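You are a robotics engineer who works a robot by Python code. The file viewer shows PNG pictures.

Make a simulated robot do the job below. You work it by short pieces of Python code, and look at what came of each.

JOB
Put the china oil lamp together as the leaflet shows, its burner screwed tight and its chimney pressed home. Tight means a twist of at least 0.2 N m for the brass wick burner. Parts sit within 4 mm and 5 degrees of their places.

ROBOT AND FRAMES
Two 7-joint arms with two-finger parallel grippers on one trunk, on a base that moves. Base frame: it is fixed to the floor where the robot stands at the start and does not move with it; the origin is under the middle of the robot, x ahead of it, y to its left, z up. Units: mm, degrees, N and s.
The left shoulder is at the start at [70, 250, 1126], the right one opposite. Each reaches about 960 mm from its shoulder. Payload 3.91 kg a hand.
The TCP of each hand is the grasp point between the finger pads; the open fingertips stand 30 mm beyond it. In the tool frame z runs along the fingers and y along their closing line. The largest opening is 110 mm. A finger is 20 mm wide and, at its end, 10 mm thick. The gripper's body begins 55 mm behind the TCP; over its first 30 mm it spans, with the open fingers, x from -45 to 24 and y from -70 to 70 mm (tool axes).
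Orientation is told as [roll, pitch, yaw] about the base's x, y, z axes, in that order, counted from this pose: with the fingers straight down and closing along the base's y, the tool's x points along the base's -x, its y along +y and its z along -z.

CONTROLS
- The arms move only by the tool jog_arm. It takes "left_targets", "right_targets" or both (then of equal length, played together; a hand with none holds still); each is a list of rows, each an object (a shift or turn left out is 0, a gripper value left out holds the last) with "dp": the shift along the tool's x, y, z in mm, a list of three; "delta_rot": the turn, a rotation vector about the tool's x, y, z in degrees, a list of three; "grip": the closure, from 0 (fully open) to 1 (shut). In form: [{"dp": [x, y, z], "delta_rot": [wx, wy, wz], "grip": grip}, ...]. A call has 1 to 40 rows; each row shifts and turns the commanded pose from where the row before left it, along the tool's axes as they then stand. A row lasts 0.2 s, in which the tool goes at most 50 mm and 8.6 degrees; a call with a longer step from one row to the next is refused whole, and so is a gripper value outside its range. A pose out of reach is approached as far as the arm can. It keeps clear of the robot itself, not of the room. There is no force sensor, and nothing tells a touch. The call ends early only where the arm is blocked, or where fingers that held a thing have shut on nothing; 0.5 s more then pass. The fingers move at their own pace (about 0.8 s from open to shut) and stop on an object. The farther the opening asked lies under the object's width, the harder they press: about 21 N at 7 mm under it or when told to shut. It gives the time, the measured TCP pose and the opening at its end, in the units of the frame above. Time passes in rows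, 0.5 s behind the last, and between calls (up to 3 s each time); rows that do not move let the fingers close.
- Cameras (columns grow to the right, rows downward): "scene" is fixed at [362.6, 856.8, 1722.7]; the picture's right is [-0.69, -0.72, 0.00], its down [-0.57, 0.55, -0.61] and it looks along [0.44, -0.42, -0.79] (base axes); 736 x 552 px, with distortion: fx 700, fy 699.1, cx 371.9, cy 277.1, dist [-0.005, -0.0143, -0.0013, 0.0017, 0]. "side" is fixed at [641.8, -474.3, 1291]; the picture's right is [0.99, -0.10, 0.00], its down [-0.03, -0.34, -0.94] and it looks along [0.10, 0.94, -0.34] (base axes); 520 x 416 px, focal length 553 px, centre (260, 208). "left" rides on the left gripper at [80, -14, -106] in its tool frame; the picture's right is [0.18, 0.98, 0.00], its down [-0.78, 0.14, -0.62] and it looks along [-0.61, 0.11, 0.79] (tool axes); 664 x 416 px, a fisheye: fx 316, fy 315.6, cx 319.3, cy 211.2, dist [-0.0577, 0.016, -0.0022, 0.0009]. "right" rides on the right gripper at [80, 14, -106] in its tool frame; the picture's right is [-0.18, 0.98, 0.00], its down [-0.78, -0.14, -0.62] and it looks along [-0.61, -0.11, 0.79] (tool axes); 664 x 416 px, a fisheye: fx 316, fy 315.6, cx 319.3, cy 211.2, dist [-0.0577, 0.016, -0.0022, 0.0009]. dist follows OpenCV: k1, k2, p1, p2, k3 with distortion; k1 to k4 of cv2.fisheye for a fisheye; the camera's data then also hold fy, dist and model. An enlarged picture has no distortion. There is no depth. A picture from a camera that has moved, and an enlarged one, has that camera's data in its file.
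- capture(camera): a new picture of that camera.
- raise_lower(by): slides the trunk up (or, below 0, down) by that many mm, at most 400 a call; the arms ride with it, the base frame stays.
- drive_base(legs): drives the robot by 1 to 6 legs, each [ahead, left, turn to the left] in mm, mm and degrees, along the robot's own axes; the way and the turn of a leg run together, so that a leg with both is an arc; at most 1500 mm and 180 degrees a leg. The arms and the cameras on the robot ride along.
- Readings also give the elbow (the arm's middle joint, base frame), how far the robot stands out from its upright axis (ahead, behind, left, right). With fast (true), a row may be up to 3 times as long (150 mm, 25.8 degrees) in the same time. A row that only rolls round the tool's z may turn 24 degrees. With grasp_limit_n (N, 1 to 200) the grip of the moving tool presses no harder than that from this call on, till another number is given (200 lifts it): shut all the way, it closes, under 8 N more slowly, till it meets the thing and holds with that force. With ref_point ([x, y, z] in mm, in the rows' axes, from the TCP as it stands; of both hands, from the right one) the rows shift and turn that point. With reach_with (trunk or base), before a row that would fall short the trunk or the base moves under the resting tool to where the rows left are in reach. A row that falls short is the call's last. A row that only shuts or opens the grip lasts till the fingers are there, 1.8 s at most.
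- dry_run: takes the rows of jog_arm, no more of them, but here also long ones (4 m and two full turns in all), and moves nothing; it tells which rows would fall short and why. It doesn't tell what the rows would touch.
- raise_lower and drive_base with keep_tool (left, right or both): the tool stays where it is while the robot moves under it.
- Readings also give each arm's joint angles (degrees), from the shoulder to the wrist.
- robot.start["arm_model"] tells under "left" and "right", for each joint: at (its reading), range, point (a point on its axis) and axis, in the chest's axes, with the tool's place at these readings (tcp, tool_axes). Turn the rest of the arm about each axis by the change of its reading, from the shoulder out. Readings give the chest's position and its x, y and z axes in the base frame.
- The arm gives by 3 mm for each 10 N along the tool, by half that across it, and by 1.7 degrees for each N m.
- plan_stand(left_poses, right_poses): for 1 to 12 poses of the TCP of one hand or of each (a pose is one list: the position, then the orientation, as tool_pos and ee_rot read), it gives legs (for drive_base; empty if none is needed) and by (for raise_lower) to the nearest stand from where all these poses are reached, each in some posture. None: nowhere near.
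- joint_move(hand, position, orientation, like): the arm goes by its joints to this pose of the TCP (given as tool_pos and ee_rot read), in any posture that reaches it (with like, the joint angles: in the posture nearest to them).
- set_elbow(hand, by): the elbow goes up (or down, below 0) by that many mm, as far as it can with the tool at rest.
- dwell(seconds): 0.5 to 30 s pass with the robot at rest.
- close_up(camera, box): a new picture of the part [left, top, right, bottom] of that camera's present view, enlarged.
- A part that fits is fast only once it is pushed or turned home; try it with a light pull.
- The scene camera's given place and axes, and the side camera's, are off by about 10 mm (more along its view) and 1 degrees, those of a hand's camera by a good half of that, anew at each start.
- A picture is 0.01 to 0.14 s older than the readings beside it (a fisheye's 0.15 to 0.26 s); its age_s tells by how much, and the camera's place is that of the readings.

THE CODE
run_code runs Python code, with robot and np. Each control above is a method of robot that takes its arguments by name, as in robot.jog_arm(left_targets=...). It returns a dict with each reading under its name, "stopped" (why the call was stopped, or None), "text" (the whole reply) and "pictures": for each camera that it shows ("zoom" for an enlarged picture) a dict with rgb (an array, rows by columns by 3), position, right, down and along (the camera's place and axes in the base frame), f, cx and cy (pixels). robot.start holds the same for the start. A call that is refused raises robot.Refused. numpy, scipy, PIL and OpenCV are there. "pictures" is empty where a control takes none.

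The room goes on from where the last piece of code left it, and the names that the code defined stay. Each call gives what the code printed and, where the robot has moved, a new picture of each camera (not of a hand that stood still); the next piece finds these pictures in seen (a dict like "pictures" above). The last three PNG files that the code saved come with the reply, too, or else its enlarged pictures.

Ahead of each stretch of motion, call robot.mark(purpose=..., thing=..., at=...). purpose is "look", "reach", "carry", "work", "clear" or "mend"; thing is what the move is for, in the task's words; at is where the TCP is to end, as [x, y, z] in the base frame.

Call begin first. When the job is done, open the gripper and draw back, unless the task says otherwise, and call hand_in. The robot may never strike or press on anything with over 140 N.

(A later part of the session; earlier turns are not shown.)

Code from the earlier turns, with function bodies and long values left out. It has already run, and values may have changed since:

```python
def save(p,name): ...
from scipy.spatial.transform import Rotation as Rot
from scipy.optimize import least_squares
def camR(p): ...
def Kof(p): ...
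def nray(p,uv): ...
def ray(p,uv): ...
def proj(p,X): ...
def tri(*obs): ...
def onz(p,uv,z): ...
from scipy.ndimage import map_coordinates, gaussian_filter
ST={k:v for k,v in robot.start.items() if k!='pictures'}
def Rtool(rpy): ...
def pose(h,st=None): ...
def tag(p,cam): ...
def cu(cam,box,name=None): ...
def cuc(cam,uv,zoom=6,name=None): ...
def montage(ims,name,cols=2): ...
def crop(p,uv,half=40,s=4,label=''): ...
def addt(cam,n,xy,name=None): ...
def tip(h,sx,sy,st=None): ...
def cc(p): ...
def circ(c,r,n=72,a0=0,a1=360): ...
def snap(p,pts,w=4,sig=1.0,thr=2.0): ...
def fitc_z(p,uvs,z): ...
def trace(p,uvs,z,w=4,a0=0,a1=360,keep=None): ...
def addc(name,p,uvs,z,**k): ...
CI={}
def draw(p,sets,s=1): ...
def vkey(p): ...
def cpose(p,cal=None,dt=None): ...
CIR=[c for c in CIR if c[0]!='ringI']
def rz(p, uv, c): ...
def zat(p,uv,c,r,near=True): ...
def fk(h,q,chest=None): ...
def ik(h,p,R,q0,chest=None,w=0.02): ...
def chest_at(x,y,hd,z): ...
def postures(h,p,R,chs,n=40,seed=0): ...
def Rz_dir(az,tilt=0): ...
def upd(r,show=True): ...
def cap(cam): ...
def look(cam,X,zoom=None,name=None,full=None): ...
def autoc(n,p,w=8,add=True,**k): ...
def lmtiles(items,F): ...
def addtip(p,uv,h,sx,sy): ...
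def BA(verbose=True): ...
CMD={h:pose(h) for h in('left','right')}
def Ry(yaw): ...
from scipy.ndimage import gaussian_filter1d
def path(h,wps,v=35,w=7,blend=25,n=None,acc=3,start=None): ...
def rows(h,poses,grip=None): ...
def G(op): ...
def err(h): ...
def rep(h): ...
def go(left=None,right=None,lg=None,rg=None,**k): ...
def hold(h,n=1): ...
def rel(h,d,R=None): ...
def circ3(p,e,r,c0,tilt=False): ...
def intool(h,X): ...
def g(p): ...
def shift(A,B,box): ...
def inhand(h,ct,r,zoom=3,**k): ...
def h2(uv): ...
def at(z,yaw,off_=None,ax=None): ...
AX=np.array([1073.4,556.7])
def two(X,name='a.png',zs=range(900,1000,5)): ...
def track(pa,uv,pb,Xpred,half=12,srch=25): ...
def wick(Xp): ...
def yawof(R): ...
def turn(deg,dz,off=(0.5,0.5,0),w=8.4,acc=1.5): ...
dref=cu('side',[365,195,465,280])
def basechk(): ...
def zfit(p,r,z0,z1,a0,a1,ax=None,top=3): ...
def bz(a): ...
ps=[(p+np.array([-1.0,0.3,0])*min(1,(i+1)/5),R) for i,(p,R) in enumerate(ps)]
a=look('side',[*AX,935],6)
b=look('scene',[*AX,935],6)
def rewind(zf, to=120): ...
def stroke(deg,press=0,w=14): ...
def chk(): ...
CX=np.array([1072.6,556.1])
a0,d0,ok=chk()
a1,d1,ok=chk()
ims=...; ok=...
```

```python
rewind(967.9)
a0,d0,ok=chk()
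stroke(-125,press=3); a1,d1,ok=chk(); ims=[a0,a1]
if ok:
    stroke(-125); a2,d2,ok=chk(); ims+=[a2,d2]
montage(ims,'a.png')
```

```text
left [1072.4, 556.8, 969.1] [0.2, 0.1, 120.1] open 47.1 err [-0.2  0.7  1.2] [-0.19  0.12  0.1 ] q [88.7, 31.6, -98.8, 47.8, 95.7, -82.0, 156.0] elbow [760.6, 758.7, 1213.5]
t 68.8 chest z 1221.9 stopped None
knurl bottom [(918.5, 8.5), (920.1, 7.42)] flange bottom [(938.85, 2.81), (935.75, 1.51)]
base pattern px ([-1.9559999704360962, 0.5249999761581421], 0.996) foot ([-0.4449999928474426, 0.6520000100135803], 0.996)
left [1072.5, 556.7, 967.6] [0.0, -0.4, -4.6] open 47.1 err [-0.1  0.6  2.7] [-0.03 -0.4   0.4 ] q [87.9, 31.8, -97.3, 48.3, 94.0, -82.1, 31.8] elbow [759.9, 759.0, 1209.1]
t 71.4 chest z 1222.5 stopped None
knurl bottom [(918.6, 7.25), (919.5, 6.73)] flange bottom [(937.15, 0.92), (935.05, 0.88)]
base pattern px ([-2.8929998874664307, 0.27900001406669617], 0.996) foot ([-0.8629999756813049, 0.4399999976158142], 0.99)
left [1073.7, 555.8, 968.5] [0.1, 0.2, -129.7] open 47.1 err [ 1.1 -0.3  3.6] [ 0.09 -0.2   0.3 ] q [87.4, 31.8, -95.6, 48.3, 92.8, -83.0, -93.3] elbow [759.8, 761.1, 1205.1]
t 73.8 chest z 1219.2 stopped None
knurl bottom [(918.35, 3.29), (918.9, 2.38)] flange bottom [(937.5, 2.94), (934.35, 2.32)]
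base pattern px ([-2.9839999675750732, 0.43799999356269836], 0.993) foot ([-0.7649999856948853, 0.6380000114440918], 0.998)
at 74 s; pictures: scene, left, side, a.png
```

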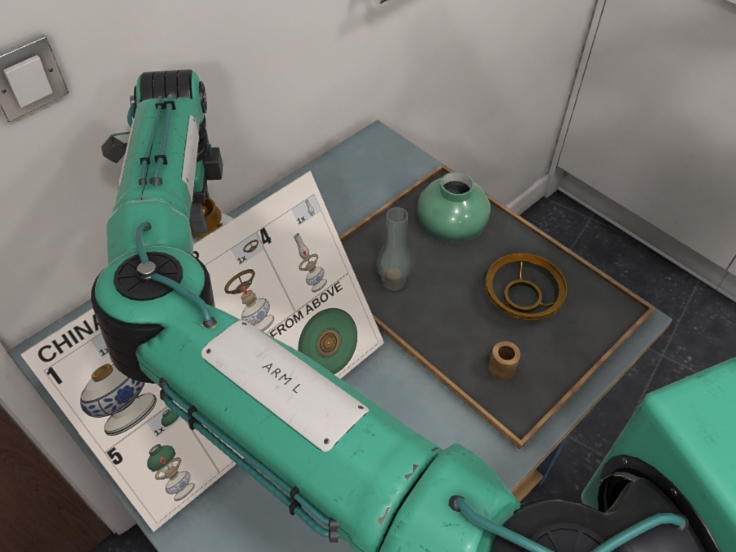

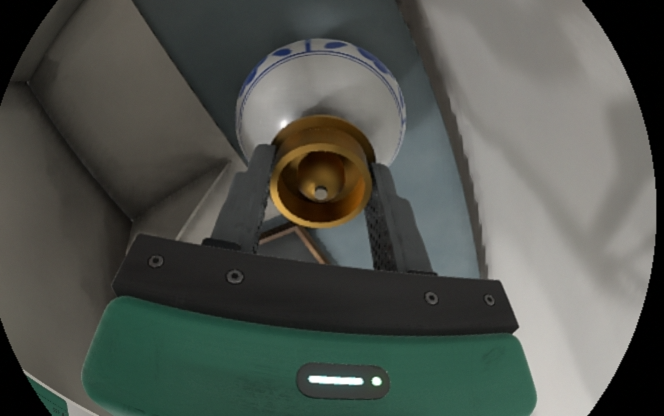

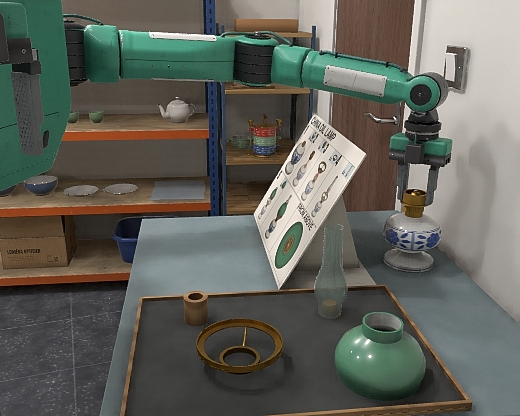

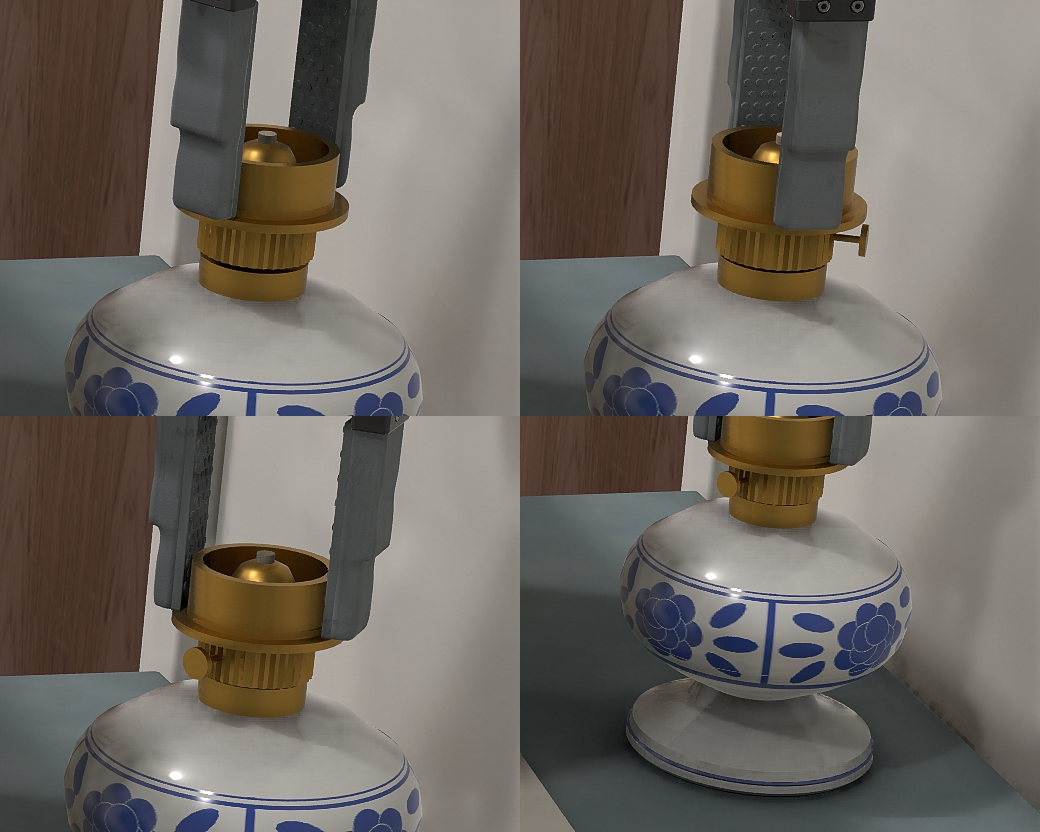

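```python
CX=np.array([1072.8,556.1]); AX=np.array([1072.9,556.3])
dref0=dref; dref=cu('side',[365,195,465,280])
rewind(967.0,to=110)
a0,d0,ok=chk()
stroke(-95,press=5); a1,d1,ok=chk(); ims=[a0,a1]
if ok:
    stroke(-22,w=6); a2,d2,ok=chk(); ims+=[a2,d2]
montage(ims,'a.png'); b=look('scene',[*AX,935],6); hl=look('left',[*AX,955],3); montage([b,hl],'b.png')
```

```text
left [1073.8, 556.2, 968.6] [-0.1, 0.1, 110.0] open 46.4 err [1.  0.1 1.6] [-0.06 -0.13  0.  ] q [89.6, 31.6, -101.4, 48.3, 97.4, -80.7, 146.1] elbow [758.0, 756.2, 1211.9]
t 78.0 chest z 1221.1 stopped None
knurl bottom [(918.45, 3.4), (919.1, 2.56)] flange bottom [(937.6, 3.71), (934.45, 2.2)]
base pattern px ([-2.0350000858306885, -0.0010000000474974513], 0.997) foot ([-0.9829999804496765, -0.00800000037997961], 0.999)
left [1070.8, 554.7, 967.7] [0.0, -0.2, 15.7] open 45.8 err [-2.  -1.4  5.7] [ 0.05 -0.19  0.7 ] q [87.8, 31.6, -97.2, 47.9, 94.1, -82.2, 51.8] elbow [763.7, 758.5, 1206.5]
t 80.2 chest z 1222.7 stopped None
knurl bottom [(918.5, 0.6), (925.95, 0.18)] flange bottom [(934.0, 1.41), (937.0, 1.4)]
base pattern px ([-2.0510001182556152, 0.01600000075995922], 0.997) foot ([-1.0240000486373901, 0.003000000026077032], 0.999)
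at 80 s; pictures: scene, left, side, a.png, b.png
```

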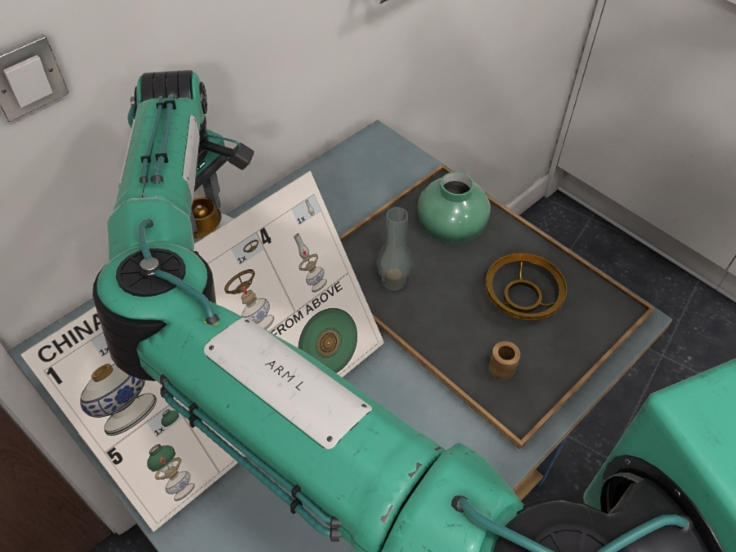

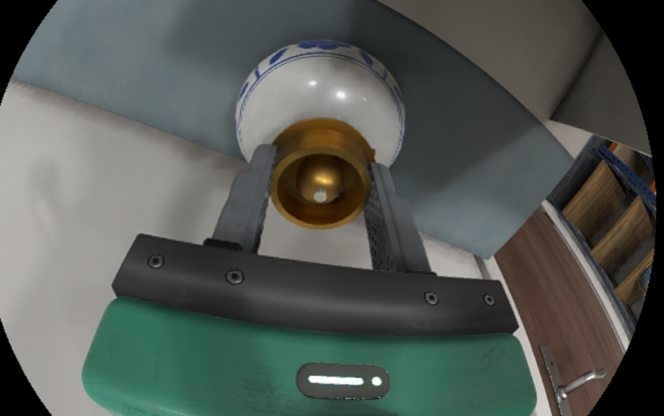

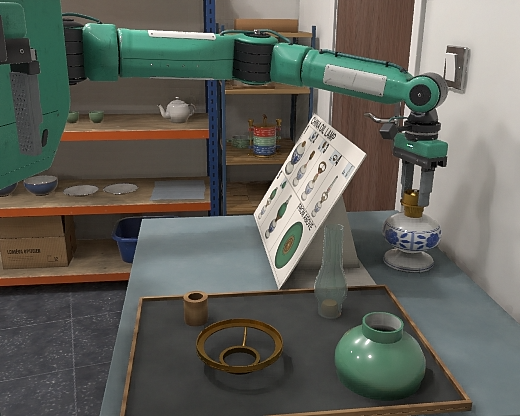

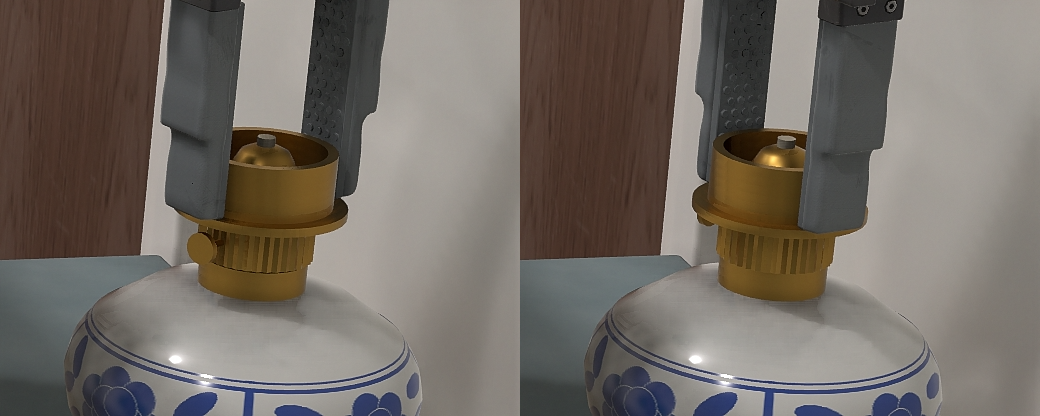

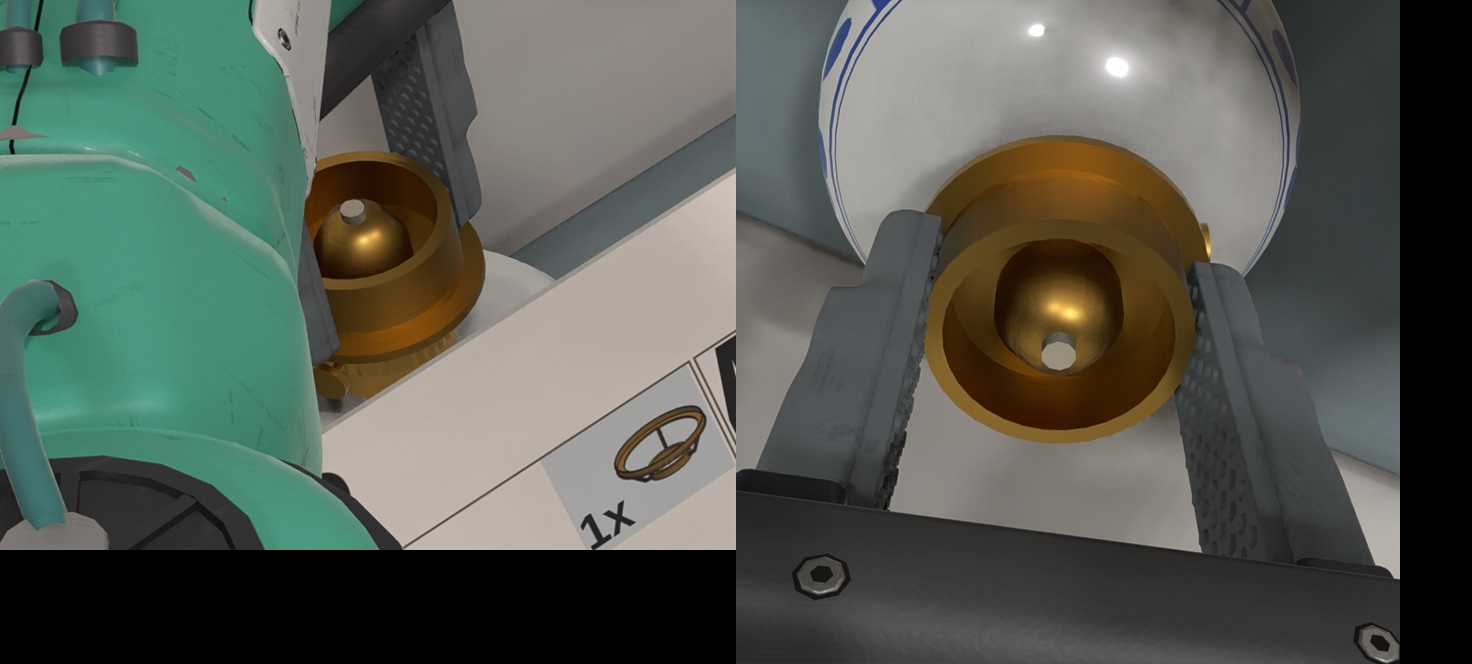

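```python
AX=np.array([1072.5,556.3])
def az(p,uv,z=926): X=onz(cc(p),uv,z)[:2]-AX; return round(np.degrees(np.arctan2(X[1],X[0]))%360,1),round(np.hypot(*X),1)
print('knob before',az(a0,(201,247),926.6),'now',az(b,(328,381)))
bprev,aprev,hprev=b,a1,hl
stroke(-12,w=4); a2,d2,ok=chk()
b=cuc('scene',proj(cc(cap('scene')),[1072.9,556.3,935])[0],6); hl=look('left',[*AX,955],3); montage([aprev,a2,bprev,b],'a.png');montage([hprev,hl],'b.png')
```

```text
knob before (np.float64(209.7), np.float64(28.5)) now (np.float64(121.0), np.float64(28.9))
left [1070.9, 554.9, 967.7] [-0.1, -0.1, 4.2] open 45.8 err [-1.9 -1.2  5.7] [-0.09 -0.11  1.2 ] q [88.5, 31.5, -98.8, 47.8, 95.4, -81.9, 40.2] elbow [759.0, 760.0, 1209.3]
t 81.5 chest z 1220.0 stopped None
knurl bottom [(918.5, 0.68), (926.55, 0.22)] flange bottom [(933.95, 1.17), (937.05, 0.97)]
base pattern px ([-2.0859999656677246, 0.010999999940395355], 0.997) foot ([-0.9769999980926514, 0.023000000044703484], 0.999)
at 81 s; pictures: scene, left, side, a.png, b.png
```

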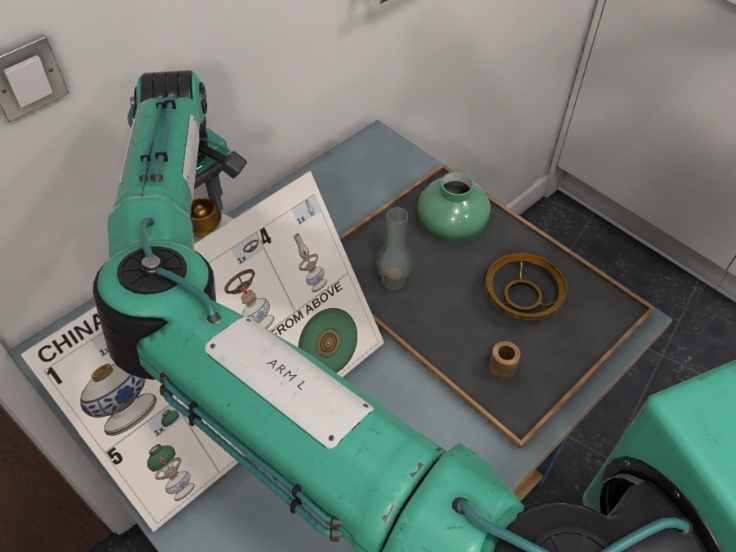

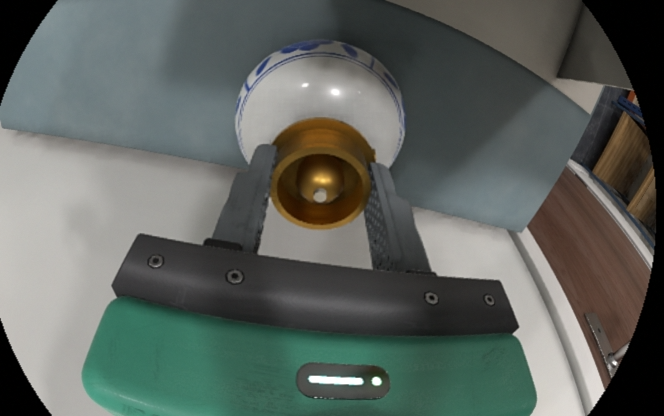

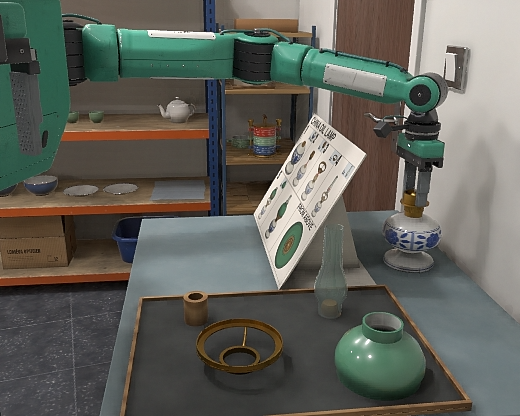

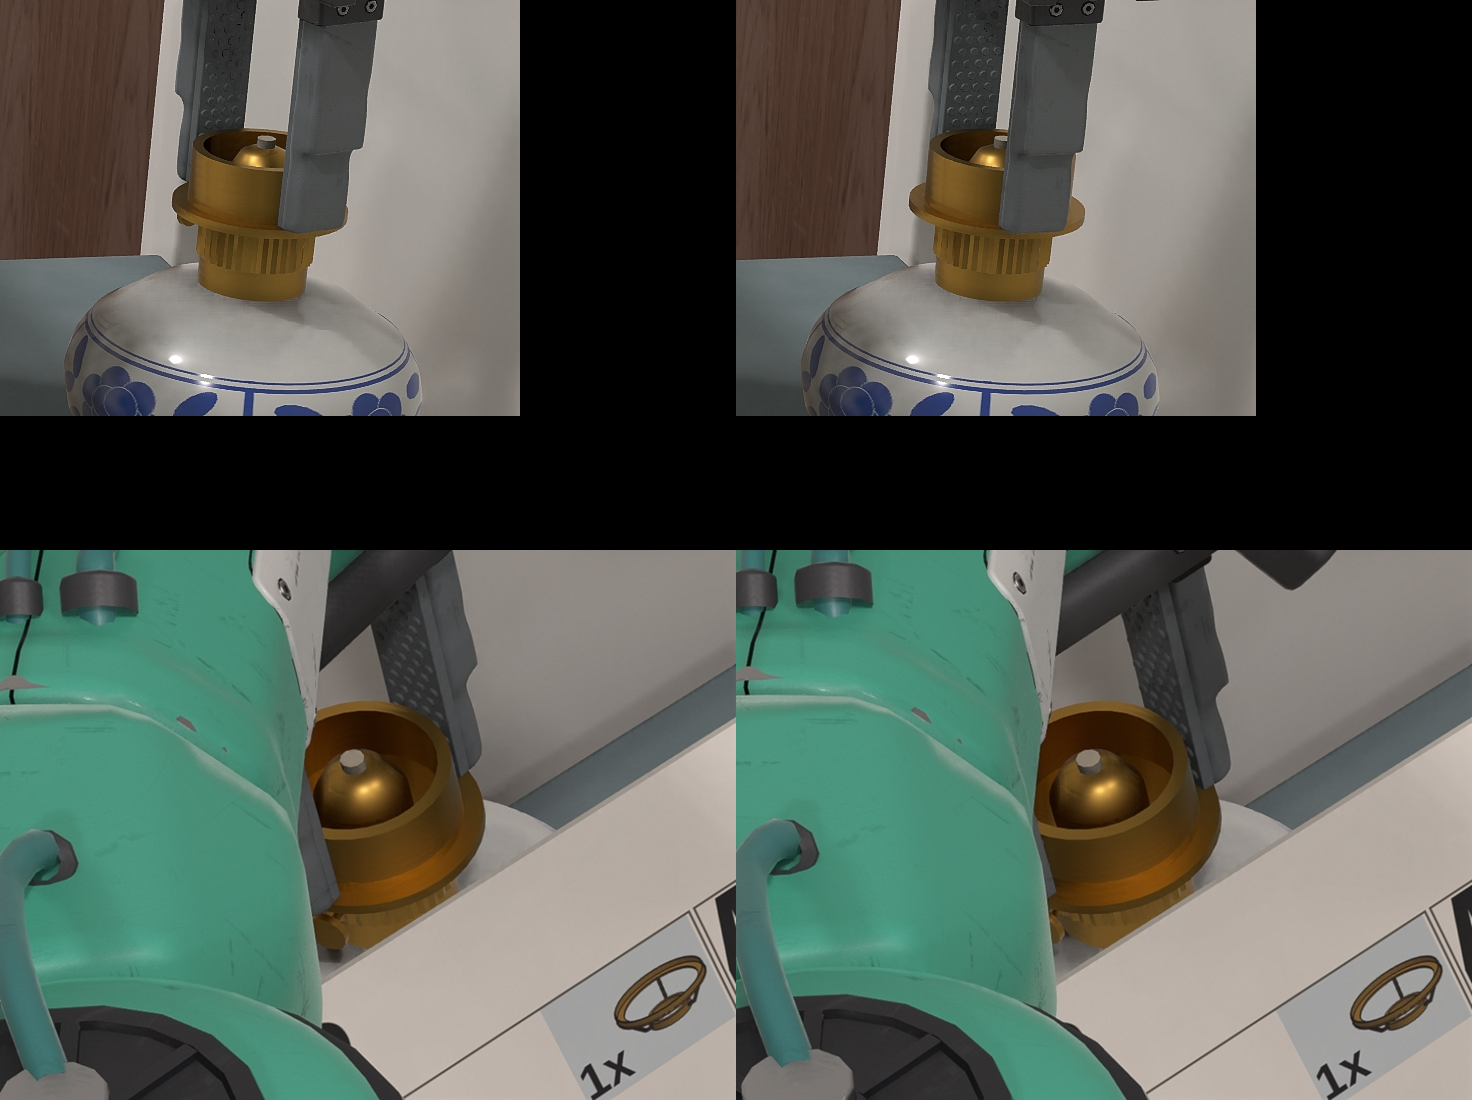

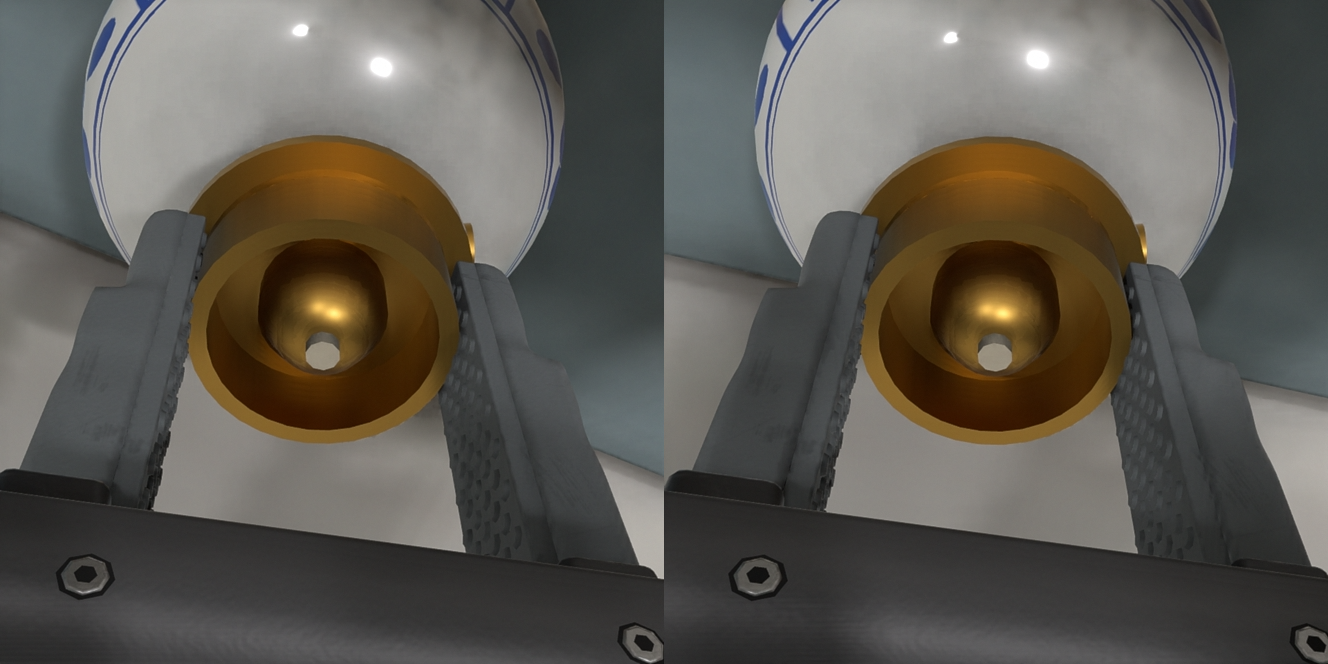

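```python
for cmd,q in [(-10,[88.7,31.2,-98.4,47.2,95.2,-82.5,26.0]),(-5,[88.8,32.0,-98.3,48.7,94.8,-82.1,31.8]),(-5,[88.6,31.6,-98.2,48.0,95.0,-82.3,31.4]),(-5,[87.9,31.8,-97.3,48.3,94.0,-82.1,31.8]),(0,[85.0,30.9,-96.6,46.3,93.2,-80.3,35.5]),(15,[87.8,31.6,-97.2,47.9,94.1,-82.2,51.8]),(3,ST['left_joint angles'])]:
    print(cmd,round(yawof(fk('left',q)[1])-cmd,2))
Hload=cap('left'); Hz=cuc('left',(590,200),5)
# ring: spokes from the left camera's earlier close view
ch_=CI['hubI']; pr=[p for n,p,e in CIR if n=='hubI' and p['cam']=='right'][-1]
for uv in [(958-664,285),(1155-664,335),(1031-664,487)]:
    X=onz(cc(pr),uv,813)-ch_[:3]; print('spoke',np.degrees(np.arctan2(X[1],X[0])).round(1),np.hypot(*X[:2]).round(1))
for uv in [(870-664,230),(1232-664,326),(1013-664,592)]:
    X=onz(cc(pr),uv,830)-ch_[:3]; print('spoke',np.degrees(np.arctan2(X[1],X[0])).round(1),np.hypot(*X[:2]).round(1))
print('ledge',fitc_z(pr,[(827-664,355),(1015-664,159),(1245-664,400),(1060-664,599),(880-664,515),(1180-664,240)],836)[0])
# finger thickness from the hand camera's first pictures (side face at tool x=+10..12)
def intoolplane(p,uv,x):
    o,d=ray(cc(p),uv); t,R=p['tool']; o=R.T@(o-t); d=R.T@d; return o+d*(x-o[0])/d[0]
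for x in (8,10,11): print(x,[intoolplane(hl,uv,x) for uv in [(873-664,217),(820-664,222),(765-664,289),(735-664,385),(695-664,470)]])
```

```text
-10 0.3
-5 0.36
-5 0.29
-5 0.48
0 0.17
15 0.69
3 1.22
spoke -164.0 29.5
spoke 76.3 29.9
spoke -44.6 31.4
spoke -164.0 52.7
spoke 76.2 52.0
spoke -43.8 54.8
ledge [689.93 223.28  52.9 ]
8 [array([  8.  , -23.84,  33.74]), array([  8.  , -32.87,  28.35]), array([  8.  , -37.55,   3.68]), array([  8.  , -36.44, -20.73]), array([  8.  , -37.19, -37.44])]
10 [array([ 10.  , -23.62,  29.88]), array([ 10.  , -32.4 ,  24.64]), array([ 10.  , -36.96,   0.63]), array([ 10.  , -35.88, -23.12]), array([ 10.  , -36.61, -39.38])]
11 [array([ 11.  , -23.51,  27.96]), array([ 11.  , -32.17,  22.78]), array([ 11.  , -36.66,  -0.89]), array([ 11.  , -35.6 , -24.32]), array([ 11.  , -36.31, -40.36])]
at 81 s; pictures: 254_zoom.png
```

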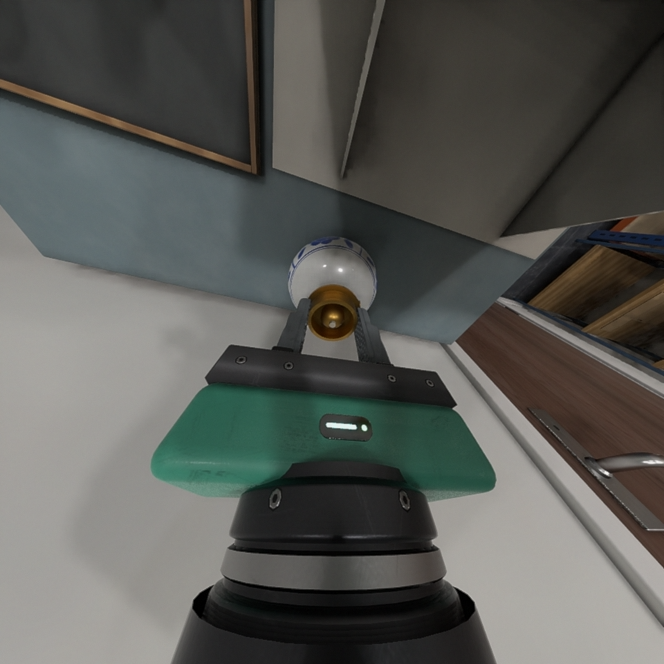

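```python
robot.mark(purpose='clear',thing='brass wick burner',at=[1073,556,1010])
p0,R=CMD['left']
go(left=[(p0+[0,0,z],R) for z in (5,5.5,6,7,14,30,46,52)],lg={1:G(66.5)})
pb_=look('left',[*AX,956],4)
c0=np.array([*AX,956.0]); e,x=trace(pb_,proj(cc(pb_),circ(c0,20.47,12)),956,w=8); print(x,len(e),circ3(pb_,e,20.47,c0,True)); BV=[(pb_,e)]
ch_=CI['hubI']
L=path('left',[([1062,553,1150],Ry(4)),([830,400,1155],Ry(10)),([ch_[0],ch_[1],1020],Ry(16)),([ch_[0],ch_[1],900],None)],v=42,blend=32)
print(len(L),np.array([p for p,_ in L]).round().tolist())
t=robot.dry_run(left_targets=rows('left',L))['text'];print(t)
if 'every row' in t:
    robot.mark(purpose='reach',thing='shade ring',at=[float(ch_[0]),float(ch_[1]),838])
    go(left=L)
    p=look('left',ch_[:3],3); e=autoc('hubI',p,w=10); montage([draw(p,[e]),draw(pb_,[BV[0][1]])],'a.png'); X,tl=circ3(p,e,ch_[3],ch_,True); print(X,tl,intool('left',X))
```

```text
left [1071.7, 555.7, 1014.6] [0.2, -0.1, 3.1] open 66.3 err [-1.1 -0.4  0.6] [ 0.21 -0.09  0.1 ] q [91.9, 32.2, -97.1, 49.2, 95.0, -86.2, 39.8] elbow [757.5, 760.0, 1229.3]
t 83.6 chest z 1218.7 stopped None
[1073.65  555.64   20.52] 72 (array([1073.43,  555.58,  956.45]), array([ 0.07, -0.04]))
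22 [[1072.0, 556.0, 1021.0], [1071.0, 555.0, 1042.0], [1068.0, 555.0, 1077.0], [1062.0, 552.0, 1116.0], [1047.0, 543.0, 1142.0], [1018.0, 524.0, 1150.0], [983.0, 501.0, 1152.0], [948.0, 478.0, 1152.0], [913.0, 455.0, 1153.0], [878.0, 432.0, 1154.0], [845.0, 408.0, 1151.0], [817.0, 382.0, 1140.0], [794.0, 354.0, 1120.0], [771.0, 326.0, 1098.0], [749.0, 298.0, 1077.0], [727.0, 270.0, 1055.0], [706.0, 244.0, 1032.0], [693.0, 228.0, 1002.0], [690.0, 224.0, 963.0], [690.0, 223.0, 928.0], [690.0, 223.0, 907.0], [690.0, 223.0, 900.0]]
every row is in reach
left [687.1, 221.3, 901.6] [0.2, 0.0, 16.1] open 66.3 err [-2.72 -2.    1.6 ] [0.19 0.06 0.1 ] q [86.2, 5.1, -105.1, 87.0, 86.9, -74.4, 119.0] elbow [744.7, 578.6, 1194.5]
t 88.6 chest z 1224.8 stopped None
hubI left 72 [689.51 222.47  24.97] d [-0.31 -0.83 -0.06]
[689.7  222.56 815.36] [ 0.09 -0.12] [-2.84  0.18 86.24]
at 89 s; pictures: scene, left, side, a.png
```

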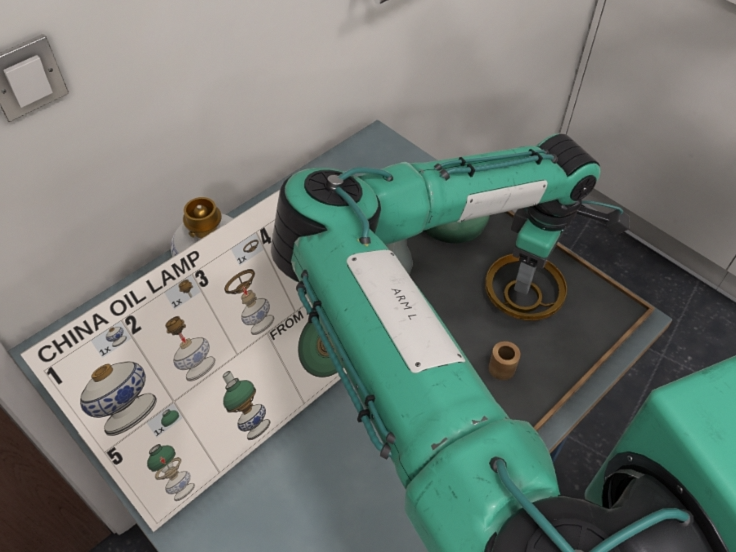

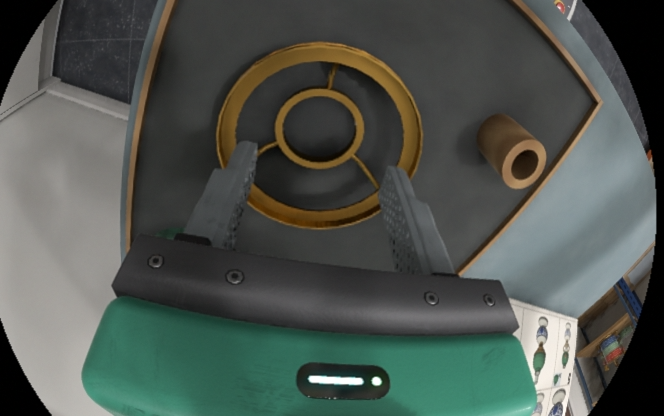

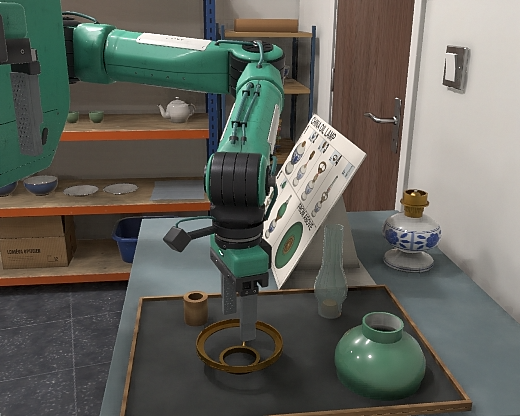

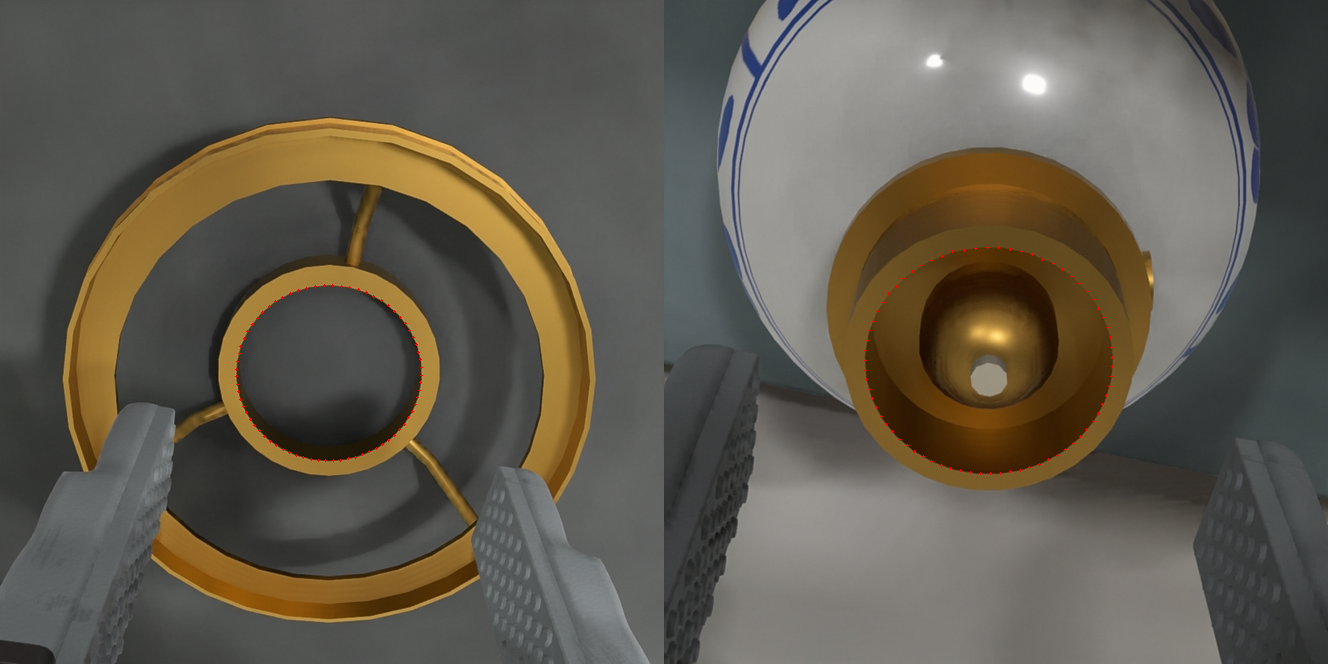

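```python
def multi(views,r,c0,tilt=False):
    S=[(cpose(p)[0],nray(p,e)@cpose(p)[1].T) for p,e in views]
    def f(x):
        n=np.array([x[3],x[4],1]) if tilt else np.array([0,0,1.]); out=[]
        for o,D in S:
            t=((x[:3]-o)@n)/(D@n); out.append((np.linalg.norm(o+D*t[:,None]-x[:3],axis=1)-r))
        return np.concatenate(out)
    s=least_squares(f,np.r_[c0[:3],[0,0] if tilt else []],loss='cauchy',f_scale=.15); return s.x[:3],np.degrees(s.x[3:]),round(float(np.std(s.fun)),2)
def tr(p,c0,r,w=4,**k): return trace(p,proj(cc(p),circ(c0,r,12)),c0[2],w=w,**k)
c0=np.array([*AX,956.]); La=look('side',[*AX,945]);Lb=look('scene',[*AX,945])
for r in (20.47,23.95):
    V=[(p_,tr(p_,c0,r,3)[0]) for p_ in (La,Lb)]; print(r,[len(v[1]) for v in V],multi(V,r,c0))
R=CMD['left'][1]; d=R@np.array([-1.8,-0.3,0])
go(left=path('left',[rel('left',d+[0,0,-25]),rel('left',d+[0,0,-53])],v=18,acc=2,blend=6))
p=look('left',ch_[:3],2.6); e=autoc('hubI',p,w=10); X,tl=circ3(p,e,ch_[3],ch_,True); print(X,tl,intool('left',X))
montage([draw(p,[e]),look('scene',ch_[:3])],'a.png')
```

```text
20.47 [66, 72] (array([1072.43,  556.19,  956.21]), array([], dtype=float64), 0.08)
23.95 [63, 72] (array([1072.41,  556.2 ,  956.18]), array([], dtype=float64), 0.09)
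left [690.5, 221.8, 847.7] [0.2, 0.0, 16.1] open 66.3 err [-1.13 -1.71  0.7 ] [0.19 0.06 0.1 ] q [81.9, 4.0, -107.9, 83.3, 83.7, -70.9, 117.9] elbow [738.3, 571.4, 1165.3]
t 90.0 chest z 1227.6 stopped None
hubI left 72 [690.2  221.84  25.03] d [ 0.38 -1.46 -0.  ]
[690.2  221.84 815.83] [0.03 0.05] [ 0.28  0.01 31.87]
at 90 s; pictures: scene, left, side, a.png
```

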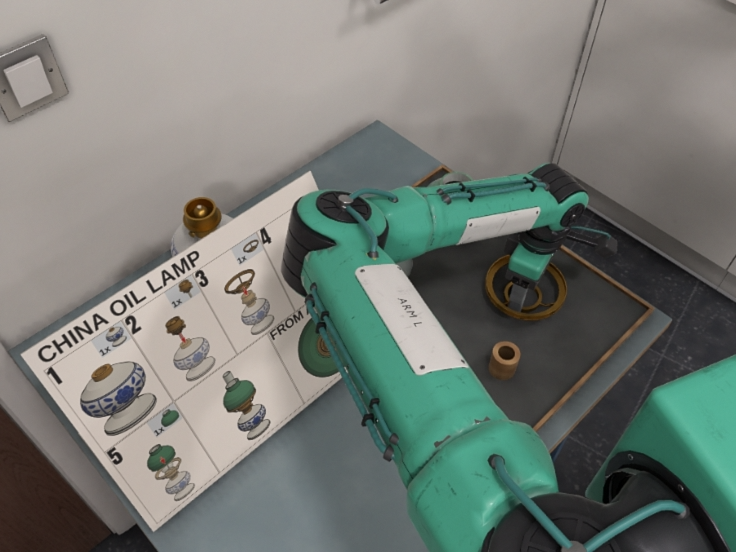

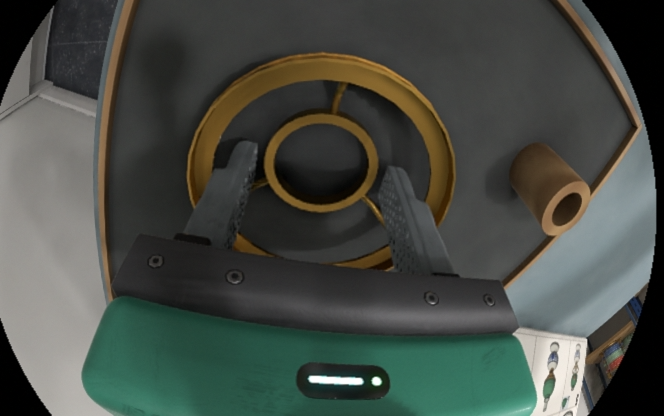

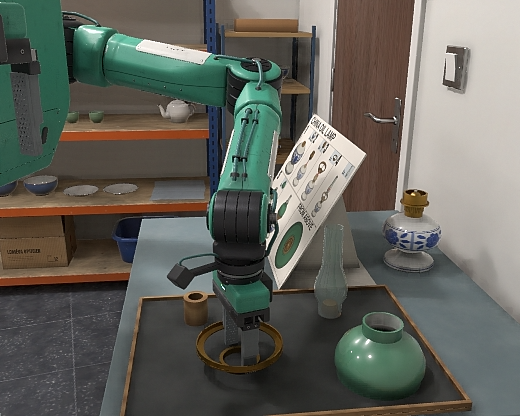

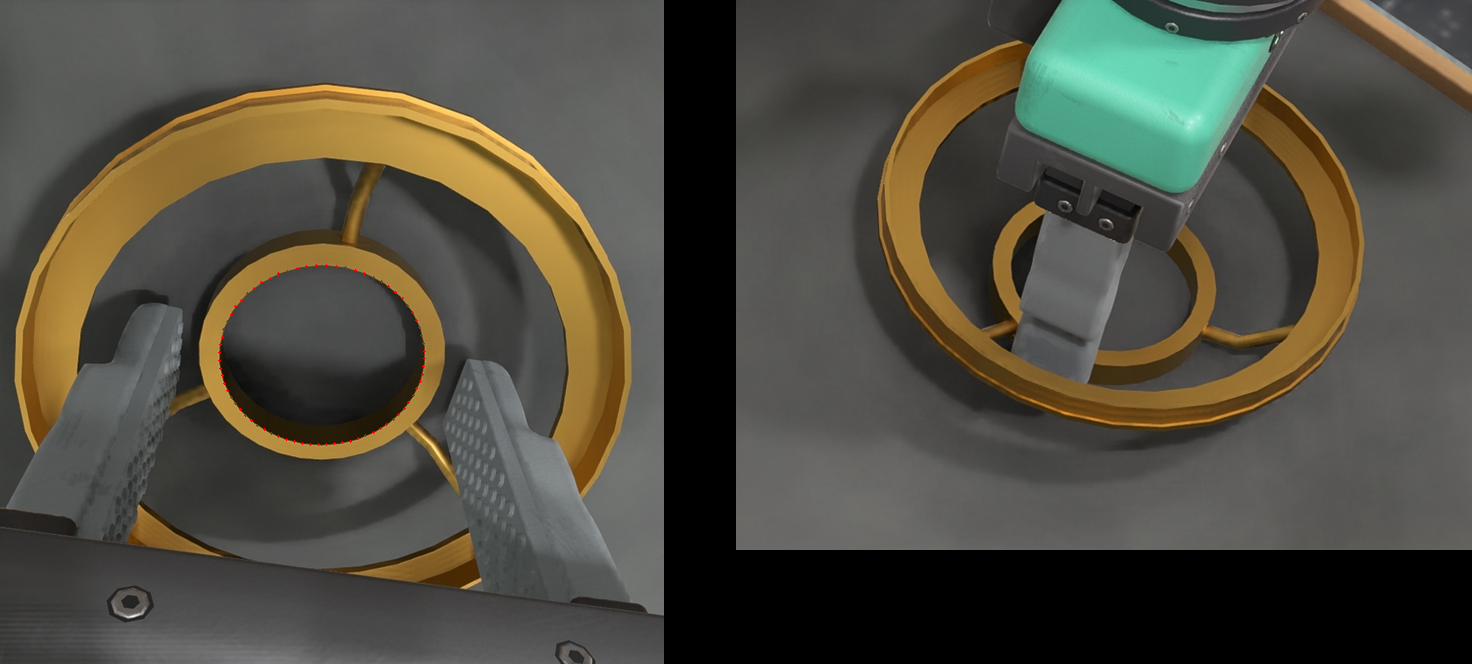

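```python
AX=np.array([1072.42,556.2])
ps=path('left',[rel('left',[-0.3,0,-9.7])],v=5,acc=1.5); ps+=[ps[-1]]*4
go(left=ps,lg={len(ps)-3:1.0})
p,e,X=inhand('left',[0,0.5,22.2],ch_[3],zoom=2.6,w=6)
assert 55<ST['left_opening']<61.5
robot.mark(purpose='carry',thing='shade ring',at=[1072,556,968])
go(left=path('left',[rel('left',[0,0,14])],v=5,acc=1.5))
p2,e2,X2=inhand('left',intool('left',X+[0,0,14]),ch_[3],zoom=2.6,w=6)
montage([draw(p2,[e2]),look('side',X2+[0,0,10],4)],'a.png')
```

```text
left [691.2, 223.5, 838.2] [0.1, -0.1, 16.1] open 59.3 err [-0.13 -0.01  0.9 ] [ 0.12 -0.07  0.1 ] q [81.0, 3.9, -108.4, 82.9, 82.7, -70.2, 117.9] elbow [736.7, 573.1, 1161.9]
t 92.7 chest z 1227.5 stopped None
in hand [ 0.12  0.12 21.66] tilt [-0.25  0.07] 72 world [691.07 223.63 816.54]
left [690.1, 222.2, 852.1] [0.1, -0.1, 16.1] open 59.3 err [-1.23 -1.31  0.8 ] [ 0.12 -0.07  0.1 ] q [82.0, 4.3, -107.5, 83.9, 83.3, -71.3, 118.1] elbow [738.1, 571.4, 1163.0]
t 94.0 chest z 1227.5 stopped None
in hand [-0.87  0.29 21.89] tilt [-0.2   0.18] 72 world [690.88 222.77 830.21]
at 94 s; pictures: scene, left, side, a.png
```

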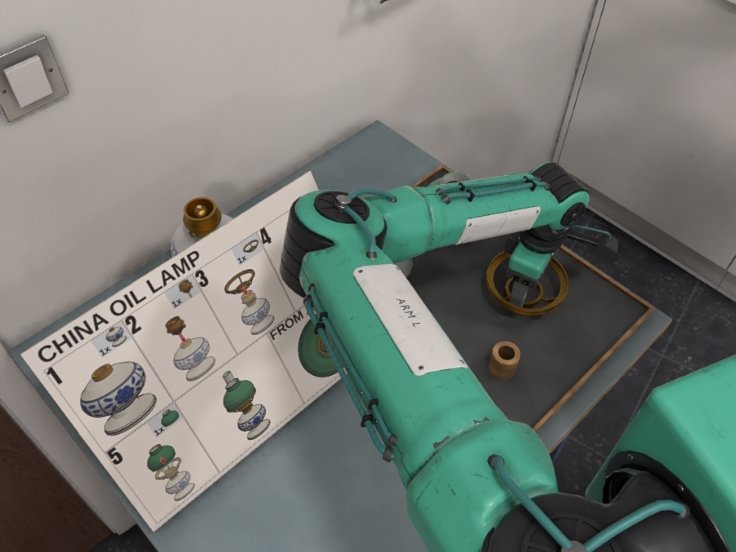

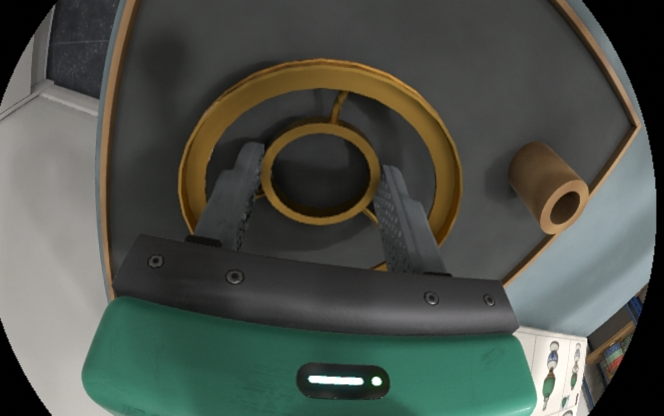

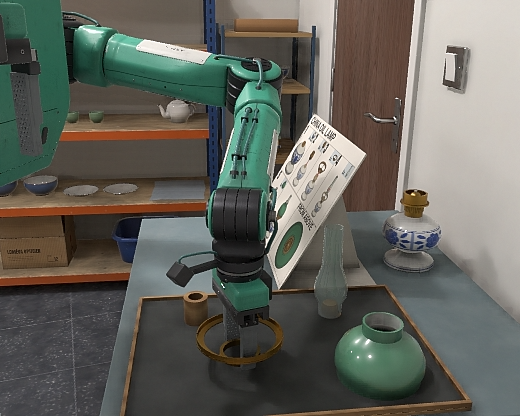

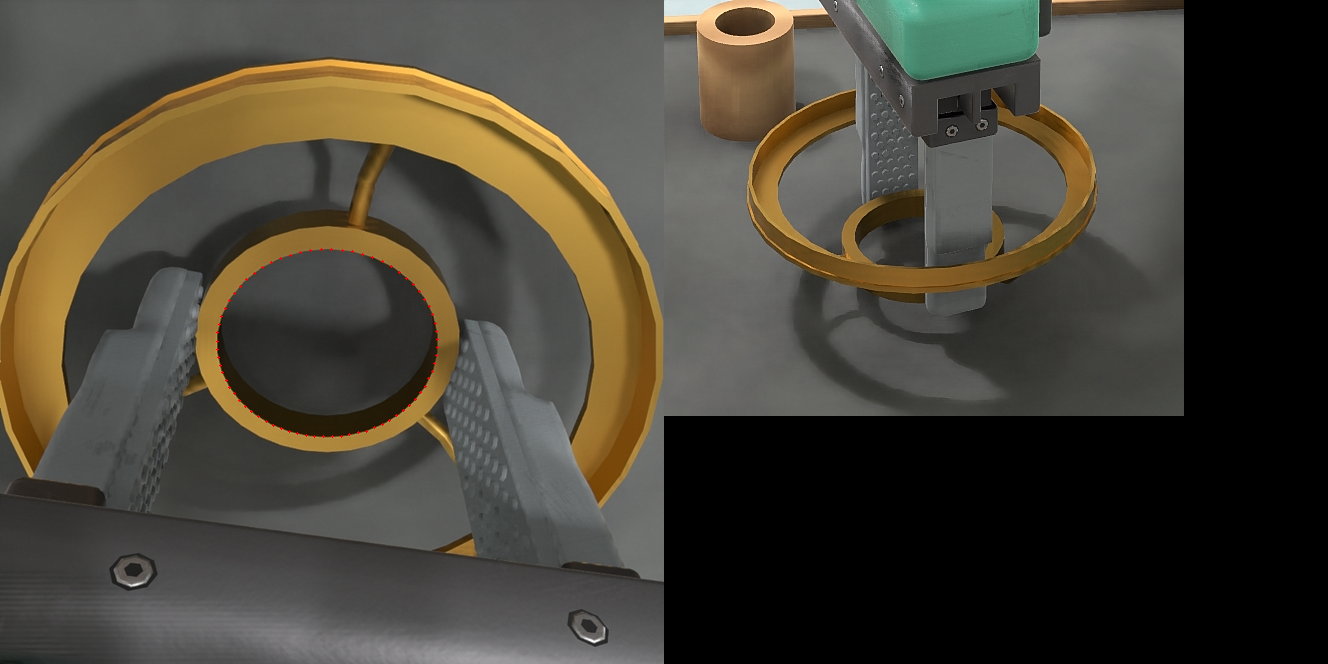

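```python
offr=np.array([-0.9,0.3,0])
L=path('left',[([700,235,1030],None),([830,400,1150],None),([1064,552,1150],None),at(994,16,offr)],v=36,blend=30,acc=4)
print(len(L),np.array([p for p,_ in L]).round().tolist())
t=robot.dry_run(left_targets=rows('left',L))['text'];print(t)
def ringview():
    p,e,X=inhand('left',[-0.87,0.29,21.89],ch_[3],zoom=3.5,w=5)
    a=look('side',[*AX,965]);b=look('scene',[*AX,965])
    V=[(p_,tr(p_,X,ch_[3],4)[0]) for p_ in (a,b)]; print('fixed cams hub',[len(v[1]) for v in V],multi(V,ch_[3],X))
    c0=np.array([*AX,956.2]); eb,x=tr(p,c0,20.47,8); print('burner in hand cam',x,len(eb),circ3(p,eb,20.47,c0))
    montage([draw(p,[e,eb]),draw(b,[V[1][1]]),draw(a,[V[0][1]])],'a.png'); return p,a,b
if 'every row' in t:
    go(left=L); p,a,b=ringview()
```

```text
28 [[692.0, 224.0, 856.0], [692.0, 225.0, 869.0], [693.0, 226.0, 891.0], [695.0, 228.0, 922.0], [697.0, 230.0, 958.0], [699.0, 234.0, 993.0], [706.0, 242.0, 1023.0], [720.0, 260.0, 1046.0], [738.0, 283.0, 1065.0], [757.0, 307.0, 1083.0], [776.0, 332.0, 1100.0], [795.0, 356.0, 1118.0], [815.0, 380.0, 1134.0], [839.0, 403.0, 1146.0], [866.0, 423.0, 1149.0], [896.0, 443.0, 1150.0], [926.0, 462.0, 1150.0], [956.0, 482.0, 1150.0], [986.0, 501.0, 1150.0], [1015.0, 520.0, 1150.0], [1042.0, 538.0, 1146.0], [1060.0, 549.0, 1130.0], [1066.0, 553.0, 1100.0], [1068.0, 554.0, 1065.0], [1070.0, 555.0, 1034.0], [1071.0, 555.0, 1012.0], [1071.0, 556.0, 998.0], [1072.0, 556.0, 994.0]]
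every row is in reach
left [1071.0, 555.0, 993.3] [0.1, 0.0, 16.0] open 59.3 err [-0.64 -0.66 -0.7 ] [0.1  0.03 0.  ] q [90.7, 31.9, -99.5, 49.0, 96.4, -83.4, 52.7] elbow [761.5, 759.5, 1227.4]
t 100.2 chest z 1225.6 stopped None
in hand [-0.72  0.91 22.02] tilt [ 1.32 -1.22] 40 world [1071.43  556.11  971.28]
fixed cams hub [28, 54] (array([1071.25,  555.08,  972.33]), array([], dtype=float64), 0.15)
burner in hand cam [1071.01  557.12   20.6 ] 56 (array([1070.5 ,  556.85,  957.18]), array([], dtype=float64))
at 100 s; pictures: scene, left, side, a.png
```

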